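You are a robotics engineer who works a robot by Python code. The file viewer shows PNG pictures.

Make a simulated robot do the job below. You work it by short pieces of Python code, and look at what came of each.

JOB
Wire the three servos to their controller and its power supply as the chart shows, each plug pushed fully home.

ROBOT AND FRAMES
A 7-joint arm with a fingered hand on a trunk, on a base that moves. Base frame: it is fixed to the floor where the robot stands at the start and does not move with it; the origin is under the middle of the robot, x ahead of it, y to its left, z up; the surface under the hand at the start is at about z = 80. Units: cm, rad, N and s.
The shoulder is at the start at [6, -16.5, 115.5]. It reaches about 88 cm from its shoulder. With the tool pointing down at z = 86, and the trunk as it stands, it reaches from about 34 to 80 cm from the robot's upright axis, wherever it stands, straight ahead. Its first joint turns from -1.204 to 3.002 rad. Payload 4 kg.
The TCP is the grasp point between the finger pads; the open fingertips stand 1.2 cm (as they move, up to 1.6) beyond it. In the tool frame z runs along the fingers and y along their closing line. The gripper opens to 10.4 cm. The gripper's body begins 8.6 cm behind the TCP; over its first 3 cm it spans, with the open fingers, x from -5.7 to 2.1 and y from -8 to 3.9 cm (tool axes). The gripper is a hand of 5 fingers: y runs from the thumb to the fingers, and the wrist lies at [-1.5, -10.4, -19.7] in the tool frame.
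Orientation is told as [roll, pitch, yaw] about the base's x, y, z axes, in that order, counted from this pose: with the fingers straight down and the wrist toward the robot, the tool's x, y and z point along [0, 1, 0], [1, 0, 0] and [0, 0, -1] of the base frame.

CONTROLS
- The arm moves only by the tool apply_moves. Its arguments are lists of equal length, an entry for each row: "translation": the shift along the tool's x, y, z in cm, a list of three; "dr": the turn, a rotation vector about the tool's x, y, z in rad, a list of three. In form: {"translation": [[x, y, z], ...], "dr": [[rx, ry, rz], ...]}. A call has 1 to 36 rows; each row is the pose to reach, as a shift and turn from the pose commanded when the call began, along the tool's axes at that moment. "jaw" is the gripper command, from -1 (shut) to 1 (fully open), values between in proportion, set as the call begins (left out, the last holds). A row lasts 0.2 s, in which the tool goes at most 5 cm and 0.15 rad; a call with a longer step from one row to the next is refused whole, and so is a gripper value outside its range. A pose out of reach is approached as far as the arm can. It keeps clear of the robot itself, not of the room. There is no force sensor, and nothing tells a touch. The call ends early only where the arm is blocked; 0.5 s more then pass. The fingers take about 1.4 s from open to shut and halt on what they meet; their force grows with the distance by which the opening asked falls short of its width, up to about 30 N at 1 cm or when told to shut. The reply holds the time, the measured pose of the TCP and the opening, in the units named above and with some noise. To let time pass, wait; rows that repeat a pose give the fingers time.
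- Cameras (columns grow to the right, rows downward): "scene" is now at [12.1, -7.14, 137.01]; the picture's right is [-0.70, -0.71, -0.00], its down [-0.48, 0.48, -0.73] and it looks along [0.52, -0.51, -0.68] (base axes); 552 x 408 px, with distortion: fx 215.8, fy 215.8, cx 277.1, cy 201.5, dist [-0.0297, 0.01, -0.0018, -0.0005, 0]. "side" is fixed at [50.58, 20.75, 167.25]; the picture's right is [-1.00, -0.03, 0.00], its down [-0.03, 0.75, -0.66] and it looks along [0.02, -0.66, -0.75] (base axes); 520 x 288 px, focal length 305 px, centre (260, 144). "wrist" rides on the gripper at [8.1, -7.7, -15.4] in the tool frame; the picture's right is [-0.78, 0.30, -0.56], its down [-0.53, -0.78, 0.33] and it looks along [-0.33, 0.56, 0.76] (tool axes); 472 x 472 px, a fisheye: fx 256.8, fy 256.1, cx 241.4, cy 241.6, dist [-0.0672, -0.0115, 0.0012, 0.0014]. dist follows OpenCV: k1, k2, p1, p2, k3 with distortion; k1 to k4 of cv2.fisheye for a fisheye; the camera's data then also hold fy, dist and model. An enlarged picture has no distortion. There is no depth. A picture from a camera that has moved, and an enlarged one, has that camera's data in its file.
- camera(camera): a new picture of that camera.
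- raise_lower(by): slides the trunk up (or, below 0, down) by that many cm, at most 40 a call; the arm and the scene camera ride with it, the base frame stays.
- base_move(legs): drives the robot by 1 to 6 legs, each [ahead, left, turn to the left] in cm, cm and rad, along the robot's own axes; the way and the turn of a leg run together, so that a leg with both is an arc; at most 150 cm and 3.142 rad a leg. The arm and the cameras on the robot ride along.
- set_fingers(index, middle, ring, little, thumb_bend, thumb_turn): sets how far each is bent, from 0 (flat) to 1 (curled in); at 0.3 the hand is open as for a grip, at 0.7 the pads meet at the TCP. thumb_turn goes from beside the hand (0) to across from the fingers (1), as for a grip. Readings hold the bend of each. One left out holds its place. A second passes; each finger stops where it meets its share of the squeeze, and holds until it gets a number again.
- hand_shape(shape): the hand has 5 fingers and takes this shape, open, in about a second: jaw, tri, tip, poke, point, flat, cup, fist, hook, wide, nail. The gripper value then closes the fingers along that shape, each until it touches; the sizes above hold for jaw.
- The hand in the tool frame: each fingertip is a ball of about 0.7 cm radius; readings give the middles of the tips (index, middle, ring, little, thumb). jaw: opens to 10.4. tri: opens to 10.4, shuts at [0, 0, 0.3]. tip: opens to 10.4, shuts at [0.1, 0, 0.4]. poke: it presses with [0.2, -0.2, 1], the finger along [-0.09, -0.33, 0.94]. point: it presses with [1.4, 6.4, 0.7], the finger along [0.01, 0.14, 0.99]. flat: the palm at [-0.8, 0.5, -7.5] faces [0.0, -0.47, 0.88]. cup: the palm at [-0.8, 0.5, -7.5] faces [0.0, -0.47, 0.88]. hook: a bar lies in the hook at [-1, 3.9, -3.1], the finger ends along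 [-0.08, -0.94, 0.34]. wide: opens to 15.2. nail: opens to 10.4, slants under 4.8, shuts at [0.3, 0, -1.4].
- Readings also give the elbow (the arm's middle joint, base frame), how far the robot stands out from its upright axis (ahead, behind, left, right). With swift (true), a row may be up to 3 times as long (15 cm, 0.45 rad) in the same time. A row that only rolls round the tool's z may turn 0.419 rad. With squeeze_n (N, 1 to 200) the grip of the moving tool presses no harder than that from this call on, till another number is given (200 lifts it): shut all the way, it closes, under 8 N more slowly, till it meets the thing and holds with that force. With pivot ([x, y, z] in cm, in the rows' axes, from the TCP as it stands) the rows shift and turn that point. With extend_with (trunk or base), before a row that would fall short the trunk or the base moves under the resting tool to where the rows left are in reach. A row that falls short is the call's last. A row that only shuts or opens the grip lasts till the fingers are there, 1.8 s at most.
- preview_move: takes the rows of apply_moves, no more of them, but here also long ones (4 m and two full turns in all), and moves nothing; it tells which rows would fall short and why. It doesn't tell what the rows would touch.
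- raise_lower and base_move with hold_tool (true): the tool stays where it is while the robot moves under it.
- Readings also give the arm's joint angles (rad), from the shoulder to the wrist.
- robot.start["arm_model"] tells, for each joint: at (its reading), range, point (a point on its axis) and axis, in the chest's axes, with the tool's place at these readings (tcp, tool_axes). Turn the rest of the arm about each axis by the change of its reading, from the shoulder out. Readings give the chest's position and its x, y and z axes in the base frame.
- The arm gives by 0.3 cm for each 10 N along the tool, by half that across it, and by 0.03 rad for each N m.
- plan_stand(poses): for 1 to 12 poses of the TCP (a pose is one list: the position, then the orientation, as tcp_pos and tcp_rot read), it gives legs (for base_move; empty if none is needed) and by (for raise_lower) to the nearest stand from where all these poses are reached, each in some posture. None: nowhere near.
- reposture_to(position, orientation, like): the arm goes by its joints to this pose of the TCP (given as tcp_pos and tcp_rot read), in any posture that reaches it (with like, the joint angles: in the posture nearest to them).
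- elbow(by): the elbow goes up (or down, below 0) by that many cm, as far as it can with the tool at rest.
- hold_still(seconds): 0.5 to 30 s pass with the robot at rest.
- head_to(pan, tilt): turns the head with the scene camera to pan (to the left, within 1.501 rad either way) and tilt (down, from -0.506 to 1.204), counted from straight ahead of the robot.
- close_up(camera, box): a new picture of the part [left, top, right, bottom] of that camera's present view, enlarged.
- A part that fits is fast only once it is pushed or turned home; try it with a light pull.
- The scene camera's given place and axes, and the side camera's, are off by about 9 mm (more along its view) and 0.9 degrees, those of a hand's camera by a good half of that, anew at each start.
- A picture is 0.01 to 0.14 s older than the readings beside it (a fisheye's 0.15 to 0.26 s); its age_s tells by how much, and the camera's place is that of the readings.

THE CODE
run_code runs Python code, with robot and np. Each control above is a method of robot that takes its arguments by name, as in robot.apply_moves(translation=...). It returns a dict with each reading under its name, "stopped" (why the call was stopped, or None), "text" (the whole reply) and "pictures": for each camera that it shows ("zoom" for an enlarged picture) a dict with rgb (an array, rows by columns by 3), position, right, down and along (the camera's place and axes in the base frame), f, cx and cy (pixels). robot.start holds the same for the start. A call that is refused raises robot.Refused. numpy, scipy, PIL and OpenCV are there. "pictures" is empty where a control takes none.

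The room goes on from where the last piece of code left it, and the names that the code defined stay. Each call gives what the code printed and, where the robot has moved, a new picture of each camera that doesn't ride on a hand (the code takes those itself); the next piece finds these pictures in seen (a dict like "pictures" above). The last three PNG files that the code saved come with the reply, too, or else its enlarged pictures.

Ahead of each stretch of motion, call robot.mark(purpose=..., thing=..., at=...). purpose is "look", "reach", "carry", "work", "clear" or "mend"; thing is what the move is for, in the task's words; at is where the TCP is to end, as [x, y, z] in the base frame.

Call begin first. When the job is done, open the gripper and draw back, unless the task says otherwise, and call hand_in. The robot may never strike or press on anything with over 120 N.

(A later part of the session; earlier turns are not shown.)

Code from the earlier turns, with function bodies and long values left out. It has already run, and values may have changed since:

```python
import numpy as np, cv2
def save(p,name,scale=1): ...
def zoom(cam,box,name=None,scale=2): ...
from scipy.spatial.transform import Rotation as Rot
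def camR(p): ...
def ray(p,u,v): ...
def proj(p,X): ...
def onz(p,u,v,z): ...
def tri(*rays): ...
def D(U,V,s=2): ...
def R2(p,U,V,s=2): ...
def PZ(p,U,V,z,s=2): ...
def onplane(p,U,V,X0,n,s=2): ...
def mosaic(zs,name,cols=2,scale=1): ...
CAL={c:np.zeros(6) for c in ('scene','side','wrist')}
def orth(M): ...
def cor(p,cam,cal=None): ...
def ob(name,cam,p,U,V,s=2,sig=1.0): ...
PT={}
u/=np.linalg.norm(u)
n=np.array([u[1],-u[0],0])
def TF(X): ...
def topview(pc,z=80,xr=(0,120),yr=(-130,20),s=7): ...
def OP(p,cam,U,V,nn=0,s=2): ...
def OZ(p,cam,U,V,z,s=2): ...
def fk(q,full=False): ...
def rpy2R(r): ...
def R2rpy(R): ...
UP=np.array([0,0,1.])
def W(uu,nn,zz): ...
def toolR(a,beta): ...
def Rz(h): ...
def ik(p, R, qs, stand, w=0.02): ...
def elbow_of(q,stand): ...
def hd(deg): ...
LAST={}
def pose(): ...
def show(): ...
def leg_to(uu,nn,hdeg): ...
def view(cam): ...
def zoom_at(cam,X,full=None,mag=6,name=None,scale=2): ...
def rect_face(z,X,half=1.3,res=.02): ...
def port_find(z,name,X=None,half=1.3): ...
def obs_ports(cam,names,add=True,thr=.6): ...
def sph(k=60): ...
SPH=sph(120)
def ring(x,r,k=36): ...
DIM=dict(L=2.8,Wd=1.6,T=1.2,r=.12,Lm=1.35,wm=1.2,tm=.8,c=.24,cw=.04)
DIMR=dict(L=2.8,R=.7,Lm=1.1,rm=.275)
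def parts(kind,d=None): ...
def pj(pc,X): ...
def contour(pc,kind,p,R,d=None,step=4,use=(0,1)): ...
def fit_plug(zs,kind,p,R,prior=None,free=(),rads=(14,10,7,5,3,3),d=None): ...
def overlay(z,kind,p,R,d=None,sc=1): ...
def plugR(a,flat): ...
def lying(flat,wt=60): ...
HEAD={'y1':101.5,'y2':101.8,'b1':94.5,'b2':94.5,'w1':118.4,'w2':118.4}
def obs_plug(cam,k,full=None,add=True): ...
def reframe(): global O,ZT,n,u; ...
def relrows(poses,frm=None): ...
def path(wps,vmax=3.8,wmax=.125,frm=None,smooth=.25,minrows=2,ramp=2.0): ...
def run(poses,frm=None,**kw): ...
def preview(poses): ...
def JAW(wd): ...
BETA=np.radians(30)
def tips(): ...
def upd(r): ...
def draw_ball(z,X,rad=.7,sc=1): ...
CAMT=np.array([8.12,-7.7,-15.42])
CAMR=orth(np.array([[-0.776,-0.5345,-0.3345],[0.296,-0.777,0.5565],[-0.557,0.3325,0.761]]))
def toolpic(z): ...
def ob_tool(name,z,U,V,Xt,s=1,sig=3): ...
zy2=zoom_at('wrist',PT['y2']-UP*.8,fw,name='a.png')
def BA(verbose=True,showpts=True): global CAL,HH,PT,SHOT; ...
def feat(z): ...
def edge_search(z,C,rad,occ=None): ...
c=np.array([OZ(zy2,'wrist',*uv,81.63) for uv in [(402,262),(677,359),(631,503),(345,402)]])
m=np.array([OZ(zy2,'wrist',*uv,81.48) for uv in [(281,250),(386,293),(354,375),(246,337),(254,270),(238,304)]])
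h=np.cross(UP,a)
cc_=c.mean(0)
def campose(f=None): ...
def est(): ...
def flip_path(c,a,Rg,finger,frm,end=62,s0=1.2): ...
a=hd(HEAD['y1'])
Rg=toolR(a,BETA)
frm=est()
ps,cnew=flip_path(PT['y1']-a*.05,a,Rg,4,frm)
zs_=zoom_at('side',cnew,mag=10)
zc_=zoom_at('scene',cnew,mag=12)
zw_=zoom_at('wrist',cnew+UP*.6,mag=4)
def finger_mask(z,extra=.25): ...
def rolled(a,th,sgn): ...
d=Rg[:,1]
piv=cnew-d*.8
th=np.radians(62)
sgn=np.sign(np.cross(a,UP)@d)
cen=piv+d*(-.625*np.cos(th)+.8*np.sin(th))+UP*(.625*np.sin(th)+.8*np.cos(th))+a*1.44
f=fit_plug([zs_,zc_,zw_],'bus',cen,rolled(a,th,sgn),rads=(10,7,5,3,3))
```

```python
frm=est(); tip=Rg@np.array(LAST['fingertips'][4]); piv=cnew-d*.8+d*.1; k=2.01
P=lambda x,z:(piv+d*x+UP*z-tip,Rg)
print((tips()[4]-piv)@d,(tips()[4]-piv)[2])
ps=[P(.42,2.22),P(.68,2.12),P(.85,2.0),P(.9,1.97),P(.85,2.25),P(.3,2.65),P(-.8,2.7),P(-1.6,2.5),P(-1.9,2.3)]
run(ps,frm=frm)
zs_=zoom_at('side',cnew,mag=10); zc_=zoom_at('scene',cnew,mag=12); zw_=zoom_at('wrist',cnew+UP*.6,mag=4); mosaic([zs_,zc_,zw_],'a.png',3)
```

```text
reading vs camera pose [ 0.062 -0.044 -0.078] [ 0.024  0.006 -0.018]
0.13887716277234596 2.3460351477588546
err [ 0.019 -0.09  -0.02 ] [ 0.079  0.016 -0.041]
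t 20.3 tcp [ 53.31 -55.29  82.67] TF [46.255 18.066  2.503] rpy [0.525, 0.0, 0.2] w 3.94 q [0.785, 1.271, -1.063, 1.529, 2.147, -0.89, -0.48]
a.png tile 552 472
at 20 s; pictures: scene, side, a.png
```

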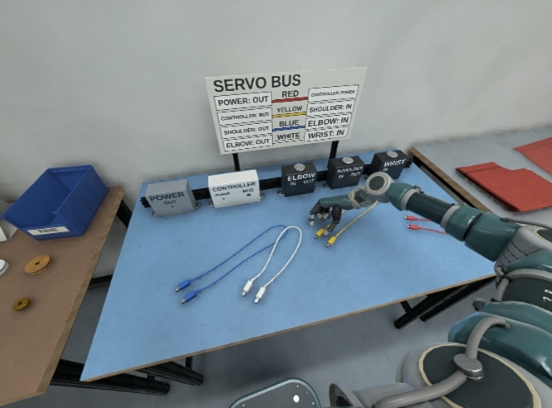

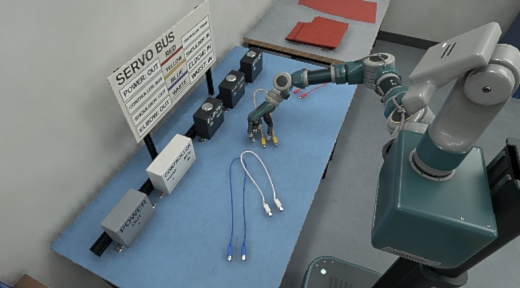

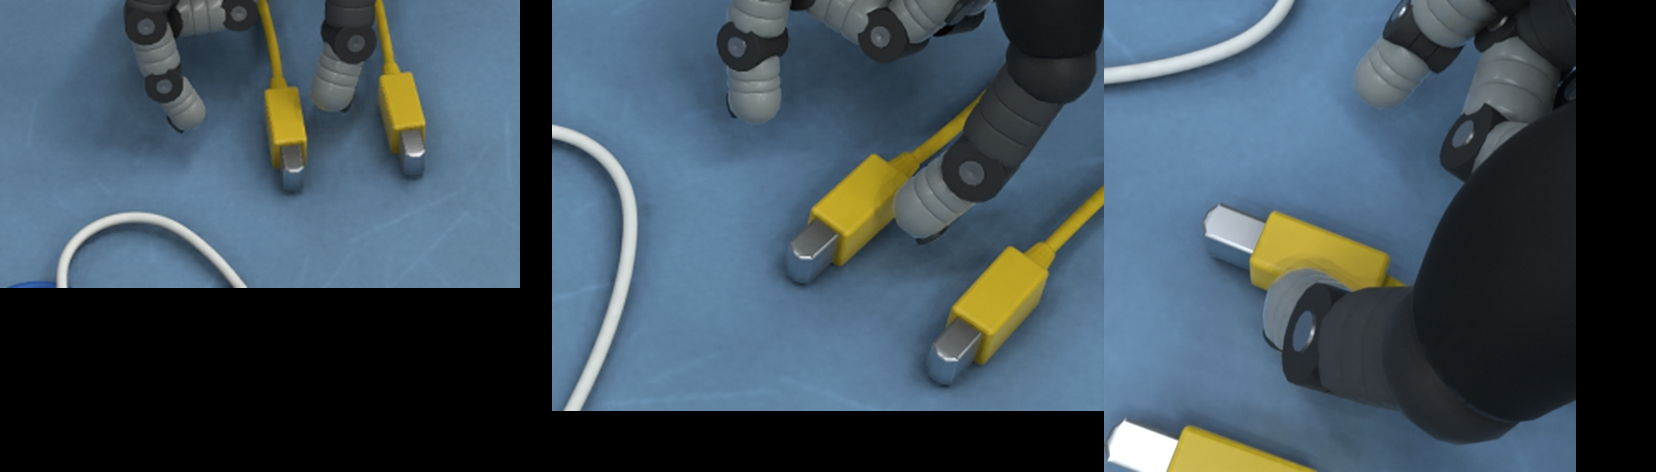

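```python
def stand(): x,y,h=LAST['robot x, y, heading']; c=LAST['chest position']; return (c[0],c[1],h,c[2])
DELTA=np.radians(7)
def toolRR(hdeg,roll,beta=None):
    a=hd(hdeg); return Rot.from_rotvec(a*roll).as_matrix()@toolR(a,BETA if beta is None else beta)
HN=np.degrees(np.arctan2(-n[1],-n[0])); print(HN)
def carry_wps(p0,h0,r0,p1,h1,r1,zmid,N=8):
    out=[]
    for t in np.linspace(0,1,N+1)[1:]:
        p=p0*(1-t)+p1*t; p[2]+=(zmid-(p0[2]+p1[2])/2)*np.sin(np.pi*t)
        out.append((p,toolRR(h0+(h1-h0)*t,r0+(r1-r0)*t)))
    return out
def iktrack(wps,q=None,st=None):
    q=np.array(LAST['joint angles']) if q is None else q; st=st or stand()
    for p,R in wps:
        q,e=ik(p,R,q,st); print(TF(p).round(0),q.round(2),round(e,3),'elbow',TF(elbow_of(q,st)).round(0))
    return q
p0=pose()[0]+UP*2
for port in ('con_bus','el_out'):
    wps=carry_wps(p0,101.5,-DELTA,PT[port]+n*8+UP*3,HN,np.pi/2-DELTA,90)+[(PT[port]+n*1.5,toolRR(HN,np.pi/2-DELTA))]
    iktrack(wps); preview(path(wps))
```

```text
-22.270874079305386
[44. 17.  6.] [ 0.87  1.31 -1.1   1.7   1.87 -0.77  0.08] 0.001 elbow [69. 51. 29.]
[41. 16.  8.] [ 0.99  1.24 -1.13  1.75  1.57 -0.93  0.68] 0.001 elbow [68. 49. 29.]
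[39. 14.  9.] [ 1.08  1.14 -1.15  1.73  1.48 -1.11  1.1 ] 0.0 elbow [66. 46. 29.]
[36. 13. 10.] [ 1.13  1.06 -1.16  1.67  1.5  -1.22  1.44] 0.0 elbow [65. 43. 28.]
[34. 12. 10.] [ 1.12  1.   -1.15  1.63  1.55 -1.23  1.75] 0.0 elbow [64. 42. 28.]
[31. 11.  9.] [ 1.07  0.97 -1.14  1.62  1.59 -1.15  2.04] 0.0 elbow [63. 42. 26.]
[29.  9.  9.] [ 0.99  0.96 -1.12  1.66  1.57 -0.97  2.35] 0.0 elbow [63. 42. 25.]
[26.  8.  8.] [ 0.88  0.93 -1.1   1.72  1.41 -0.73  2.73] 0.001 elbow [62. 43. 22.]
[26.  2.  5.] [ 0.91  0.76 -1.07  1.39  1.53 -0.75  2.48] 0.0 elbow [58. 40. 20.]
every row is in reach
fingertips at the last pose, as now bent (base frame): [[76.3, -42.9, 82.1], [71.8, -44.9, 85.6], [70.2, -44.2, 85.9], [69.0, -43.7, 86.0], [76.4, -42.3, 87.5]]
[47. 17.  6.] [ 0.86  1.34 -1.08  1.65  1.96 -0.8  -0.03] 0.001 elbow [69. 52. 30.]
[47. 16.  8.] [ 0.97  1.31 -1.11  1.66  1.72 -0.93  0.48] 0.001 elbow [69. 51. 30.]
[47. 14.  9.] [ 1.05  1.26 -1.13  1.61  1.64 -1.1   0.85] 0.0 elbow [68. 49. 30.]
[47. 13. 10.] [ 1.1   1.21 -1.13  1.52  1.66 -1.22  1.13] 0.0 elbow [67. 47. 30.]
[48. 12. 10.] [ 1.1   1.18 -1.13  1.43  1.74 -1.26  1.36] 0.0 elbow [67. 47. 30.]
[48. 11.  9.] [ 1.06  1.18 -1.13  1.38  1.85 -1.22  1.58] 0.0 elbow [67. 47. 29.]
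[48.  9.  9.] [ 0.98  1.21 -1.11  1.37  1.99 -1.08  1.76] 0.0 elbow [68. 48. 28.]
[49.  8.  8.] [ 0.85  1.25 -1.1   1.41  2.16 -0.84  1.9 ] 0.0 elbow [68. 50. 28.]
[49.  1.  5.] [ 0.94  1.01 -1.1   1.05  2.13 -0.95  1.79] 0.0 elbow [64. 44. 25.]
every row is in reach
fingertips at the last pose, as now bent (base frame): [[67.9, -63.6, 82.1], [63.5, -65.6, 85.7], [61.8, -64.8, 85.9], [60.6, -64.3, 86.0], [68.1, -63.0, 87.6]]
at 20 s; pictures: scene, side
```

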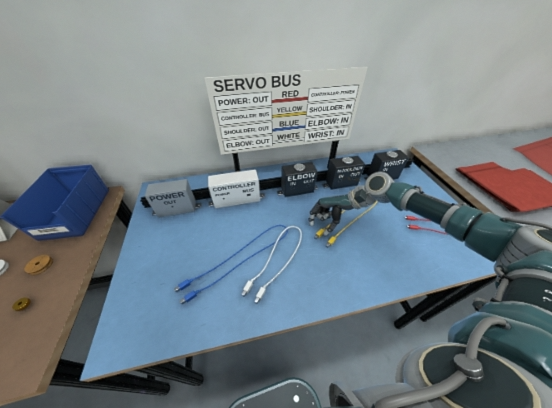

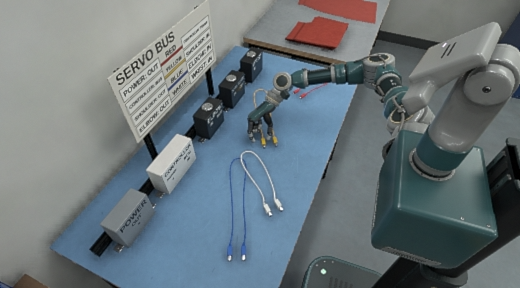

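```python
def locate(kind,c,hdeg,flat,cams=('side','scene','wrist'),mags={'side':12,'scene':12,'wrist':5},rads=(16,12,8,5,3,3),free_roll=False,name='a.png'):
    """c: body centre. returns body centre, heading"""
    L=(DIM if kind=='bus' else DIMR)['L']; a=hd(hdeg); zs=[finger_mask(zoom_at(cm,c,mag=mags[cm])) for cm in cams]
    hz=ZT+((DIM['T'] if flat else DIM['Wd'])/2 if kind=='bus' else DIMR['R']); p=np.array([c[0],c[1],hz])+a*L/2
    pr=(lambda pp,RR:[(pp[2]-hz)*10,RR[2,0]*30]) if free_roll else (lambda pp,RR: lying(flat)(pp,RR)+[(pp[2]-hz)*25])
    f=fit_plug(zs,kind,p,plugR(a,flat),prior=pr,rads=rads); R=f['R']; cen=f['p']-R[:,0]*L/2; h=np.degrees(np.arctan2(R[1,0],R[0,0]))
    print('centre',cen,'TF',TF(cen),'heading',round(h,1),'pitch',round(np.degrees(np.arcsin(R[2,0])),1),'roll',round(np.degrees(np.arctan2(R[2,1],R[2,2])),1),'rms',round(f['rms'],2),f['n'])
    mosaic([overlay(z,kind,f['p'],R) for z in zs],name,3); return cen,h,f
cen,h,f=locate('bus',PT['y1'],101.5,False)
```

```text
centre [ 51.743 -55.284  80.858] TF [46.843 19.518  0.69 ] heading 98.9 pitch 0.0 roll 89.6 rms 0.64 98
a.png tile 552 472
at 20 s; pictures: a.png
```

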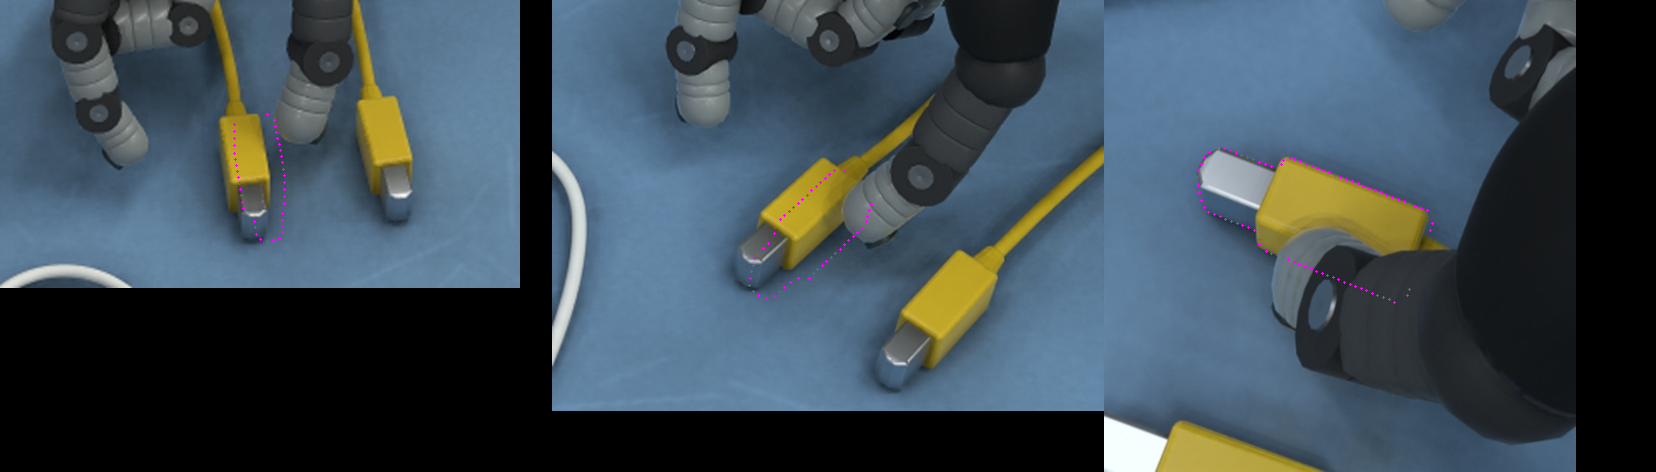

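```python
cen,h,f=locate('bus',PT['y1']+np.array([.45,0,0]),100,False,cams=('side','scene'))
print(tips()[[0,4]]-cen)
```

```text
centre [ 52.19  -55.095  80.969] TF [46.499 19.176  0.802] heading 99.1 pitch -0.1 roll 90.1 rms 0.59 110
a.png tile 552 411
[[ 3.715  0.544  1.36 ]
 [-1.59  -0.566  1.479]]
at 20 s; pictures: a.png
```

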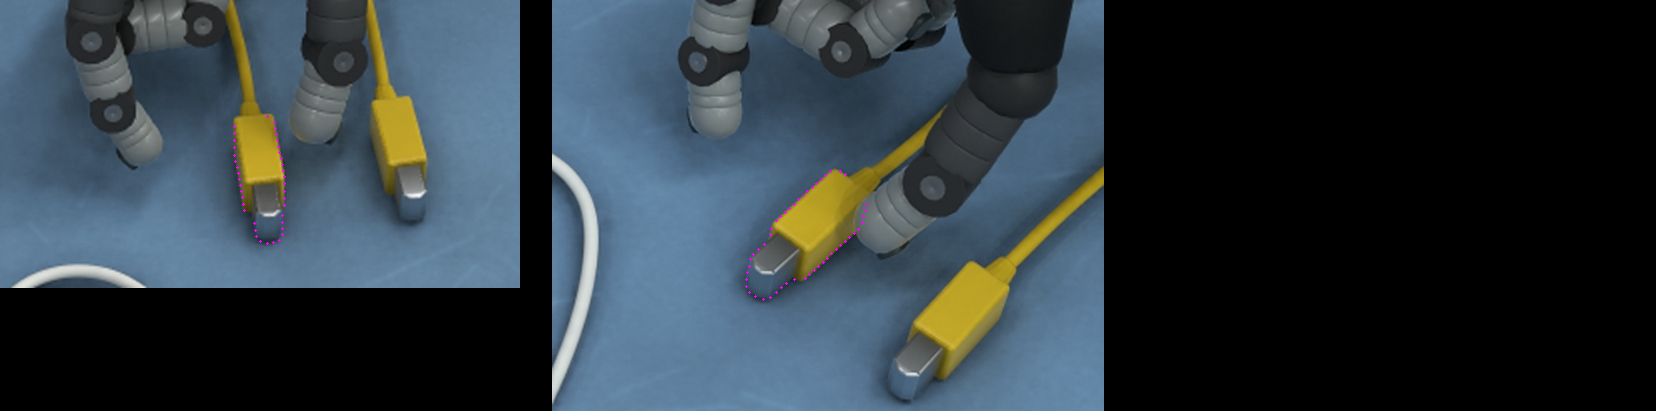

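```python
PIN=np.array([.03,-.04,.35])
def grasp_pose(cen,h,roll,height,back=0.05):
    R=toolRR(h,roll); c=np.array([cen[0],cen[1],ZT+height])-hd(h)*back; return c-R@PIN,R
def shut(**kw):
    r=upd(robot.apply_moves(translation=[[0,0,0]],dr=[[0,0,0]],jaw=-1,**kw)); show(); print(LAST['fingertips'],LAST['bend']); return r
g=grasp_pose(cen,h,-DELTA,1.0); frm=est()
robot.mark(purpose='reach',thing='yellow cable, first plug',at=[float(v) for v in g[0]])
run(path([(g[0]+UP*1.4,g[1]),g],frm=frm,vmax=.8,wmax=.06,smooth=.15),frm=frm,jaw=JAW(2.4))
print(LAST['fingertips']); print(tips()[[0,4]]-cen)
z1=zoom_at('side',cen+UP*2,mag=7); z2=zoom_at('scene',cen+UP*1,mag=10)
shut()
z3=zoom_at('side',cen+UP*2,mag=7); z4=zoom_at('scene',cen+UP*1,mag=10); mosaic([z1,z2,z3,z4],'a.png',2,1.4)
zw=zoom_at('wrist',cen,mag=4,name='b.png')
```

```text
reading vs camera pose [-0.157  0.13   0.037] [0.022 0.007 0.045]
err [-0.184  0.042  0.092] [-0.334  0.073 -0.051]
t 22.0 tcp [ 52.05 -55.3   81.55] TF [46.742 19.228  1.383] rpy [0.518, -0.12, 0.158] w 2.24 q [0.637, 1.332, -1.014, 1.576, 2.323, -0.733, -0.686]
[[-0.01, 1.88, 0.41], [-0.93, -0.4, -4.77], [-2.39, -0.72, -5.59], [-3.67, -0.8, -6.22], [0.07, -1.99, 0.27]]
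[[ 1.715  0.287  0.447]
 [-2.098 -0.32   0.144]]
t 23.5 tcp [ 52.22 -55.28  81.44] TF [46.659 19.078  1.273] rpy [0.522, -0.121, 0.16] w 0.76 q [0.635, 1.332, -1.014, 1.576, 2.323, -0.731, -0.686]
[[0.3, 1.0, 0.44], [-0.91, -0.41, -5.32], [-2.52, -0.67, -6.17], [-3.61, -0.68, -6.59], [-0.14, -1.24, 0.3]] [0.68, 0.97, 0.99, 1.0, 0.66, 1.0]
a.png tile 552 411
at 23 s; pictures: scene, side, a.png, b.png
```

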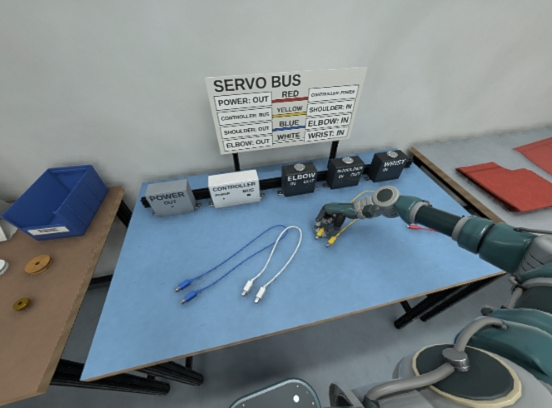

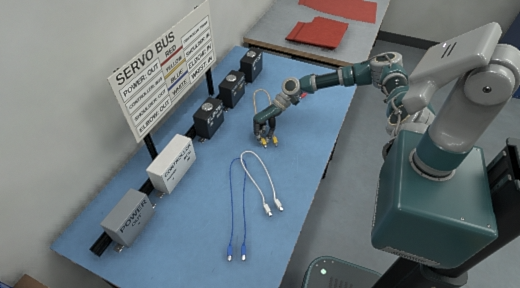

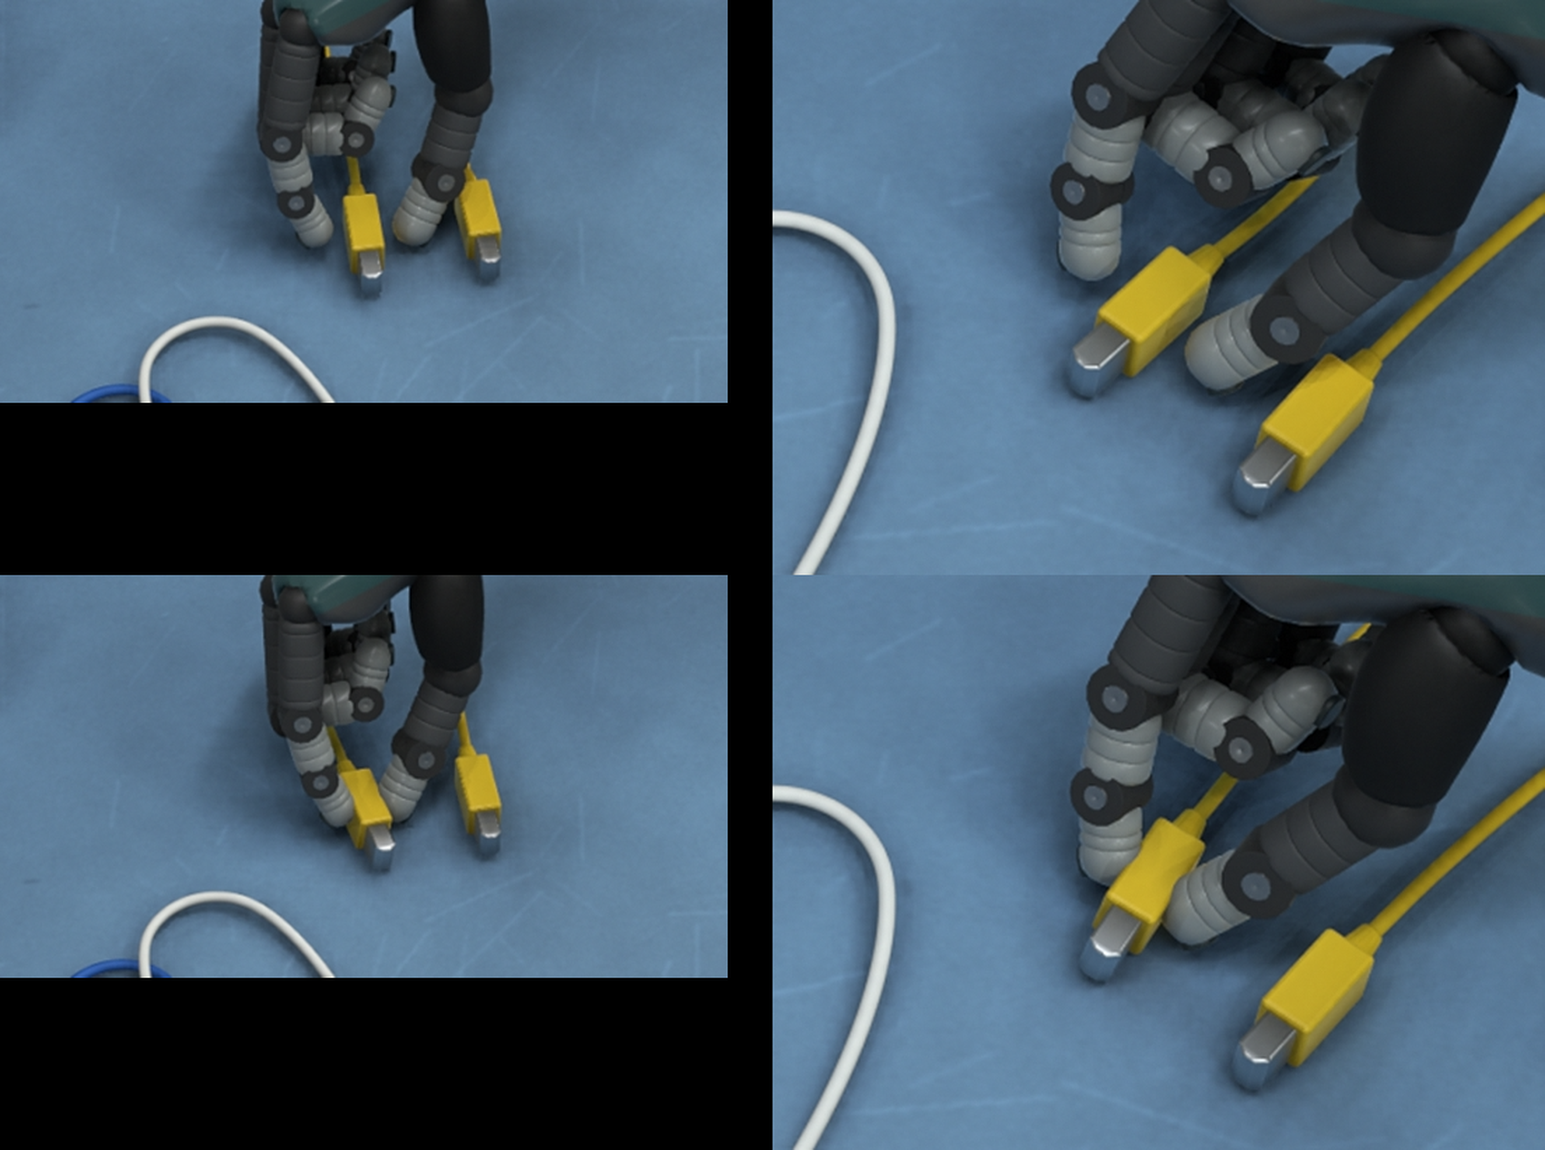

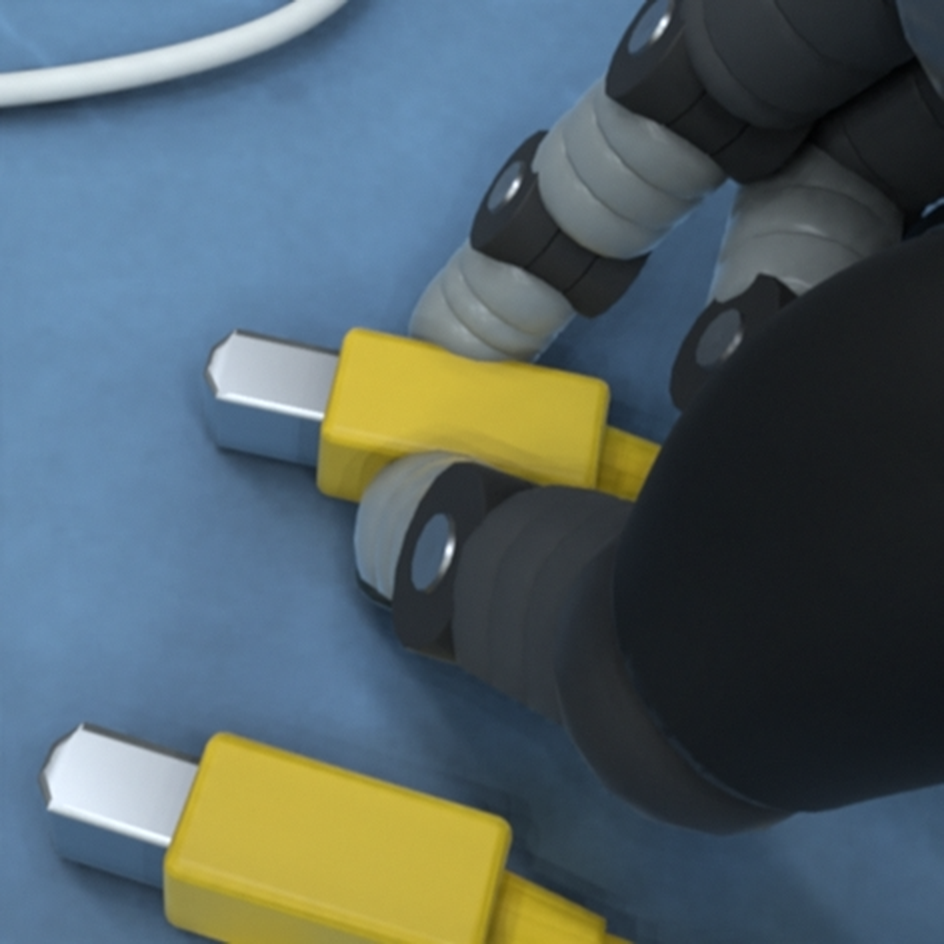

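```python
def inhand(kind,p_t,R_t,cams=('wrist','side','scene'),mags={'side':12,'scene':12,'wrist':5},rads=(16,12,8,5,3,3),name='a.png',tool=None,prior=None):
    p,R=tool or campose(); pw_=p+R@p_t; Rw=R@R_t
    zs=[finger_mask(zoom_at(cm,pw_-Rw[:,0]*.6,mag=mags[cm]),.1) for cm in cams]
    f=fit_plug(zs,kind,pw_,Rw,rads=rads,prior=prior); pt=R.T@(f['p']-p); Rt=R.T@f['R']
    print(cams,'front',f['p'],'TF',TF(f['p']),'in tool',pt,'axis',Rt[:,0],'wide',Rt[:,1],'rms',round(f['rms'],2),f['n'],'sd',f['sd'][:3],np.degrees(f['sd'][3:6]))
    a_=f['R'][:,0]; print('   heading',round(np.degrees(np.arctan2(a_[1],a_[0])),1),'pitch',round(np.degrees(np.arcsin(a_[2])),1),'roll',round(np.degrees(np.arctan2(f['R'][2,1],f['R'][2,2])),1))
    if name: mosaic([overlay(z,kind,f['p'],f['R']) for z in zs],name,3,1 if len(zs)>1 else 2)
    return pt,Rt,f,zs
p,R=campose(); a=hd(110); pt0=R.T@(cen+a*1.39-p); Rt0=R.T@plugR(a,False)
pt,Rt,f,zs=inhand('bus',pt0,Rt0,cams=('side','scene'),name=None)
pt,Rt,f,zs=inhand('bus',pt,Rt,cams=('wrist',),name='b.png',rads=(12,8,5,3,3))
pt,Rt,f,zs=inhand('bus',pt,Rt,rads=(8,5,3,3))
print('tips in plug',(tips()[[0,4]]-f['p'])@f['R']); est()
```

```text
('side', 'scene') front [ 51.74  -53.744  81.074] TF [45.419 20.104  0.906] in tool [ 1.062 -0.163  1.055] axis [ 0.845 -0.186  0.502] wide [ 0.509 -0.013 -0.861] rms 0.71 70 sd [0.011 0.023 0.026] [0.819 0.775 0.278]
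   heading 109.8 pitch -2.2 roll 82.7
('wrist',) front [ 51.786 -53.593  80.805] TF [45.262 20.119  0.638] in tool [ 1.048 -0.127  1.364] axis [ 0.898 -0.169  0.406] wide [ 0.418  0.044 -0.907] rms 0.55 74 sd [0.029 0.011 0.051] [1.011 0.594 0.609]
   heading 109.6 pitch 4.2 roll 84.9
b.png tile 472 472
('wrist', 'side', 'scene') front [ 51.708 -53.617  80.935] TF [45.314 20.182  0.768] in tool [ 1.108 -0.191  1.238] axis [ 0.908 -0.183  0.377] wide [ 0.391  0.044 -0.919] rms 0.74 133 sd [0.008 0.006 0.014] [0.558 0.438 0.334]
   heading 110.7 pitch 5.8 roll 84.5
a.png tile 552 472
tips in plug [[-1.423  0.444  1.035]
 [-1.462  0.296 -1.247]]
reading vs camera pose [-0.132  0.128  0.04 ] [-0.183  0.091  0.096]
at 23 s; pictures: a.png
```

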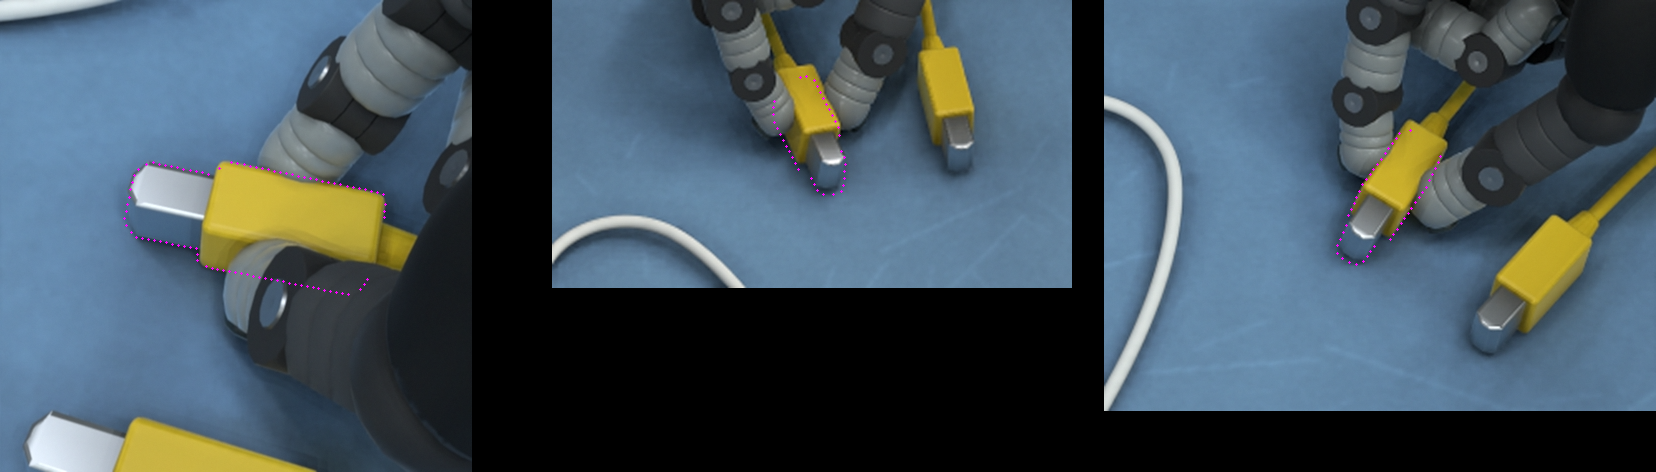

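```python
def mkR(ax,wd):
    ax=np.array(ax,float); ax/=np.linalg.norm(ax); wd=np.array(wd,float); wd-=ax*(ax@wd); wd/=np.linalg.norm(wd); return np.stack([ax,wd,np.cross(ax,wd)],1)
pt=np.array([1.08,-.16,1.17]); Rt=mkR([.87,-.18,.46],[.46,.02,-.88])
def plug_world(hdeg,roll):  # roll 0: wide side up (as lying on edge); +pi/2: wide to the right
    a=hd(hdeg); return Rot.from_rotvec(a*roll).as_matrix()@plugR(a,False)
def tool_for(front,Rp): R=Rp@Rt.T; return front-R@pt,R
def carry(front1,h1,r1,zmid,h0,r0,lift=2.5,N=8,via=None,frm=None):
    p,R=frm or pose(); f0=p+R@pt; Rp0=R@Rt; E=Rot.from_matrix(Rp0@plug_world(h0,r0).T).as_rotvec()
    out=[(p+UP*lift,R)]; f0=f0+UP*lift
    for t in np.linspace(0,1,N+1)[1:]:
        f_=f0*(1-t)+front1*t; f_[2]+=(zmid-(f0[2]+front1[2])/2)*np.sin(np.pi*t)
        if via is not None: f_=f_+via*np.sin(np.pi*t)
        out.append(tool_for(f_,Rot.from_rotvec(E*(1-t)).as_matrix()@plug_world(h0+(h1-h0)*t,r0+(r1-r0)*t)))
    return out
def settle(ps,k=2): return ps+[ps[-1]]*k
port='con_bus'; frm=est()
wps=carry(PT[port]+n*6.5+UP*1.6,HN,np.pi/2,ZT+8.5,110,0,frm=frm,via=-n*2)+[tool_for(PT[port]+n*3.2+UP*.7,plug_world(HN,np.pi/2))]
ps=path(wps,frm=frm,vmax=3,wmax=.125); print(len(ps)); iktrack(wps); preview(ps)
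```

```text
reading vs camera pose [-0.132  0.128  0.04 ] [-0.183  0.091  0.096]
27
[47. 19.  4.] [ 0.66  1.36 -1.    1.6   2.32 -0.76 -0.64] 0.0 elbow [70. 53. 29.]
[44. 17.  6.] [ 0.83  1.32 -1.07  1.72  1.8  -0.76  0.17] 0.001 elbow [69. 52. 29.]
[42. 15.  7.] [ 0.98  1.21 -1.1   1.73  1.51 -1.    0.75] 0.001 elbow [68. 48. 29.]
[40. 13.  8.] [ 1.09  1.08 -1.13  1.64  1.46 -1.22  1.13] 0.0 elbow [65. 44. 28.]
[37. 12.  9.] [ 1.14  0.97 -1.14  1.53  1.51 -1.36  1.43] 0.0 elbow [63. 41. 28.]
[35. 10.  9.] [ 1.14  0.91 -1.13  1.44  1.6  -1.4   1.71] 0.0 elbow [61. 40. 27.]
[32. 10.  8.] [ 1.08  0.88 -1.1   1.42  1.69 -1.33  1.99] 0.0 elbow [61. 40. 26.]
[30.  9.  7.] [ 0.98  0.9  -1.07  1.48  1.75 -1.13  2.27] 0.0 elbow [61. 41. 24.]
[27.  8.  6.] [ 0.86  0.9  -1.05  1.59  1.7  -0.83  2.57] 0.0 elbow [62. 43. 22.]
[27.  5.  5.] [ 0.89  0.82 -1.04  1.43  1.73 -0.87  2.48] 0.0 elbow [59. 41. 21.]
every row is in reach
fingertips at the last pose, as now bent (base frame): [[73.3, -42.2, 84.6], [68.5, -45.0, 86.7], [67.0, -44.4, 87.3], [65.8, -43.9, 87.5], [73.4, -42.1, 86.8]]
at 23 s; pictures: scene, side
```

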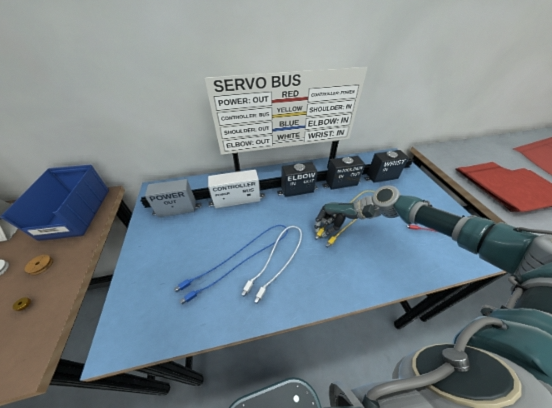

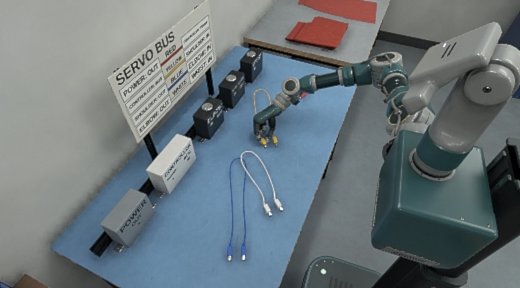

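```python
p,R=campose(); cpos=p+R@CAMT; Rc=R@CAMR
def boxpts(x0,x1,y0,y1,z0,z1): return np.array([[x,y,z] for x in(x0,x1) for y in(y0,y1) for z in(z0,z1)])
CB=boxpts(-1.7,1.7,-1.7,1.7,-2.8,0)
ims=[]
for cm in('side','scene'):
    z=zoom_at(cm,cpos,mag=7); im=z['rgb'].copy(); uv=pj(cor(z,cm),cpos+CB@Rc.T)
    for i in range(8):
        for j in range(i):
            if bin(i^j).count('1')==1: cv2.line(im,tuple(uv[i].round().astype(int)),tuple(uv[j].round().astype(int)),(255,0,0),1)
    ims.append(im)
mosaic(ims,'a.png',2,1.5)
def cam_corners(P): return np.array([TF(x) for x in (P[0]+P[1]@CAMT+CB@(P[1]@CAMR).T)])
print(cam_corners(tool_for(PT[port],plug_world(HN,np.pi/2))).round(1))
```

```text
a.png tile 552 411
[[47.  -1.9 13. ]
 [44.8 -1.8 11.4]
 [45.1 -1.3 15.8]
 [42.9 -1.2 14.2]
 [47.5  1.4 12.6]
 [45.2  1.5 11. ]
 [45.6  2.  15.4]
 [43.3  2.1 13.8]]
at 23 s; pictures: a.png
```

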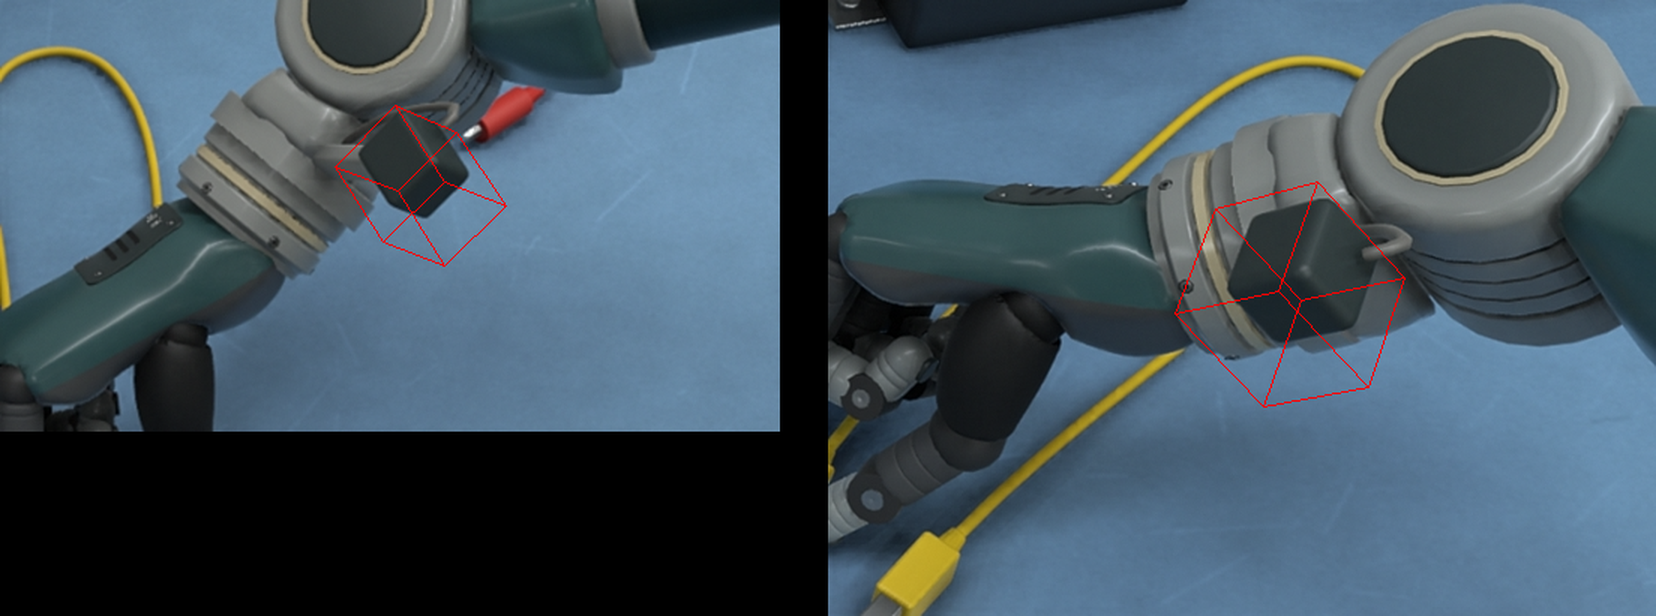

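```python
CB=boxpts(-1.15,1.15,-1.15,1.15,-2.7,-.2)
robot.mark(purpose='carry',thing='yellow plug to CONTROLLER: BUS',at=[float(v) for v in wps[-1][0]])
run(settle(ps),frm=frm); print(LAST['fingertips'],LAST['elbow'],TF(LAST['elbow']))
fw=view('wrist'); save(fw,'b.png',2)
z1=zoom_at('side',PT[port]+n*4+u*3,mag=5); z2=zoom_at('scene',PT[port]+n*4+u*3,mag=6); mosaic([z1,z2],'a.png',2,1.5)
```

```text
err [ 0.134 -0.079  0.158] [ 0.115 -0.279  0.063]
t 29.4 tcp [ 73.2  -42.38  85.7 ] TF [26.77   4.552  5.533] rpy [-0.998, 1.393, 2.839] w 0.79 q [0.935, 0.838, -1.11, 1.445, 1.77, -0.84, 2.477]
[[0.24, 0.97, 0.4], [-0.94, -0.27, -5.81], [-2.54, -0.43, -6.57], [-3.72, -0.5, -7.0], [0.34, -1.35, 0.31]] [27.35, -59.05, 101.59] [59.573 40.664 21.423]
a.png tile 552 411
at 29 s; pictures: scene, side, b.png, a.png
```

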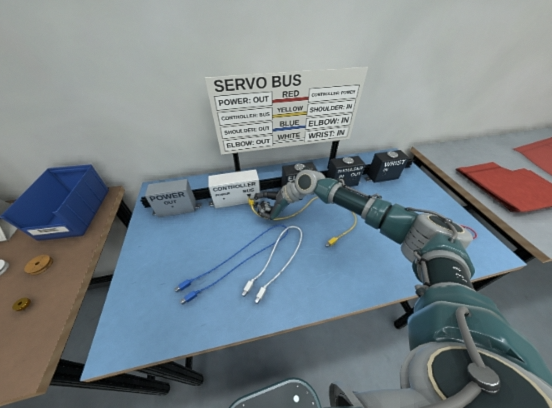

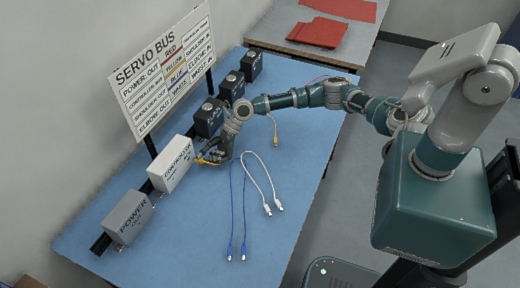

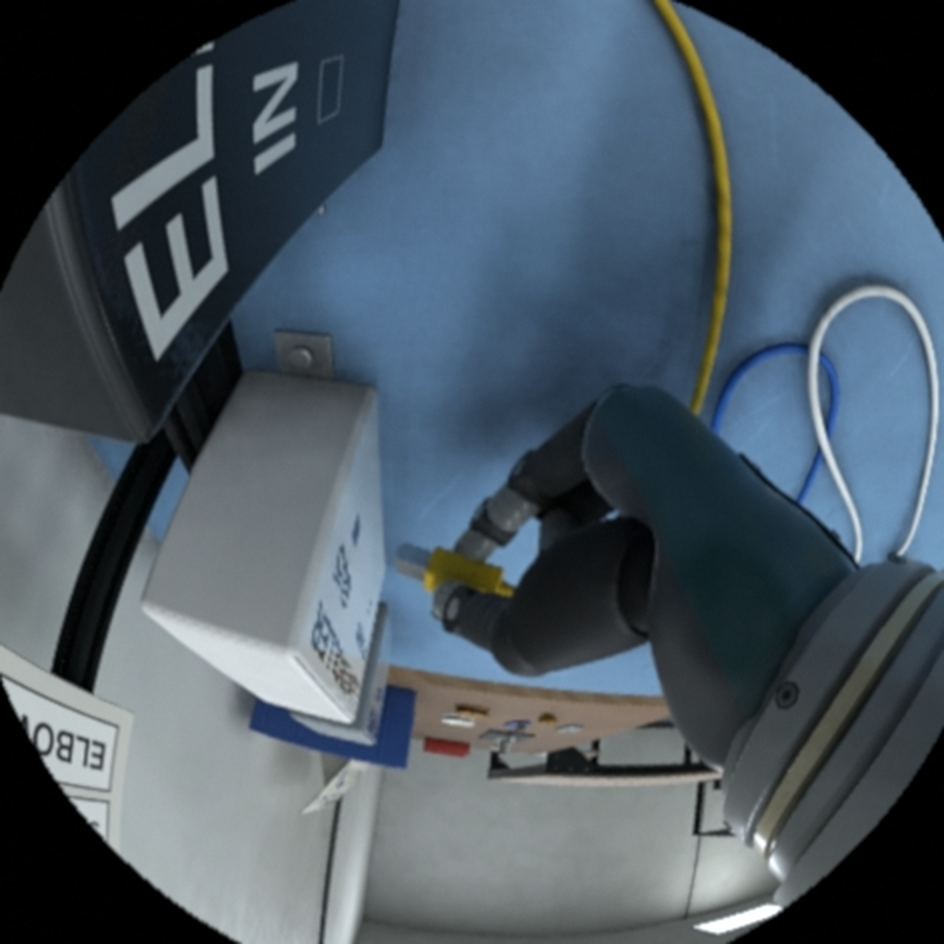

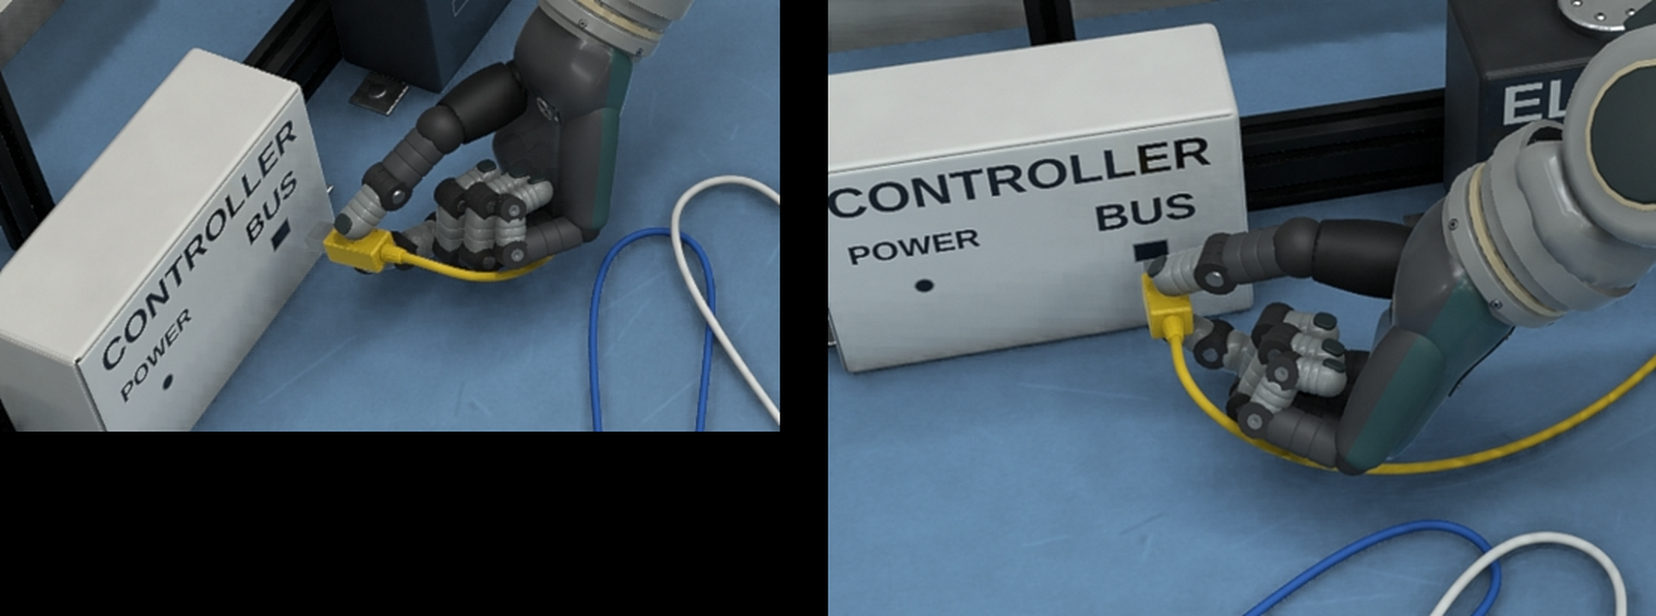

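```python
p,R=campose(); fr=p+R@pt; ctr=(fr+PT[port])/2+n*.8
zw=zoom_at('wrist',ctr,mag=4.5,name='a.png'); zs_=zoom_at('side',ctr,mag=14,name='b.png'); zc_=zoom_at('scene',ctr,mag=16,name='c.png')
for z in (zw,zs_,zc_):
    f=port_find(z,port); print(z['cam'],f['d'],f['score'])
est(); print(cam_corners(pose()).round(1))
```

```text
wrist [0.46  0.155] 0.5790386199951172
side [ 0.004 -0.006] 0.9862633943557739
scene [-0.018 -0.055] 0.9247625470161438
reading vs camera pose [-0.078 -0.054  0.026] [-0.038 -0.076  0.043]
[[46.8  1.8 14.1]
 [44.7  1.9 12.7]
 [45.5  2.2 16. ]
 [43.4  2.3 14.6]
 [47.1  4.  13.8]
 [45.   4.1 12.4]
 [45.8  4.4 15.7]
 [43.8  4.5 14.3]]
at 29 s; pictures: a.png, b.png, c.png
```

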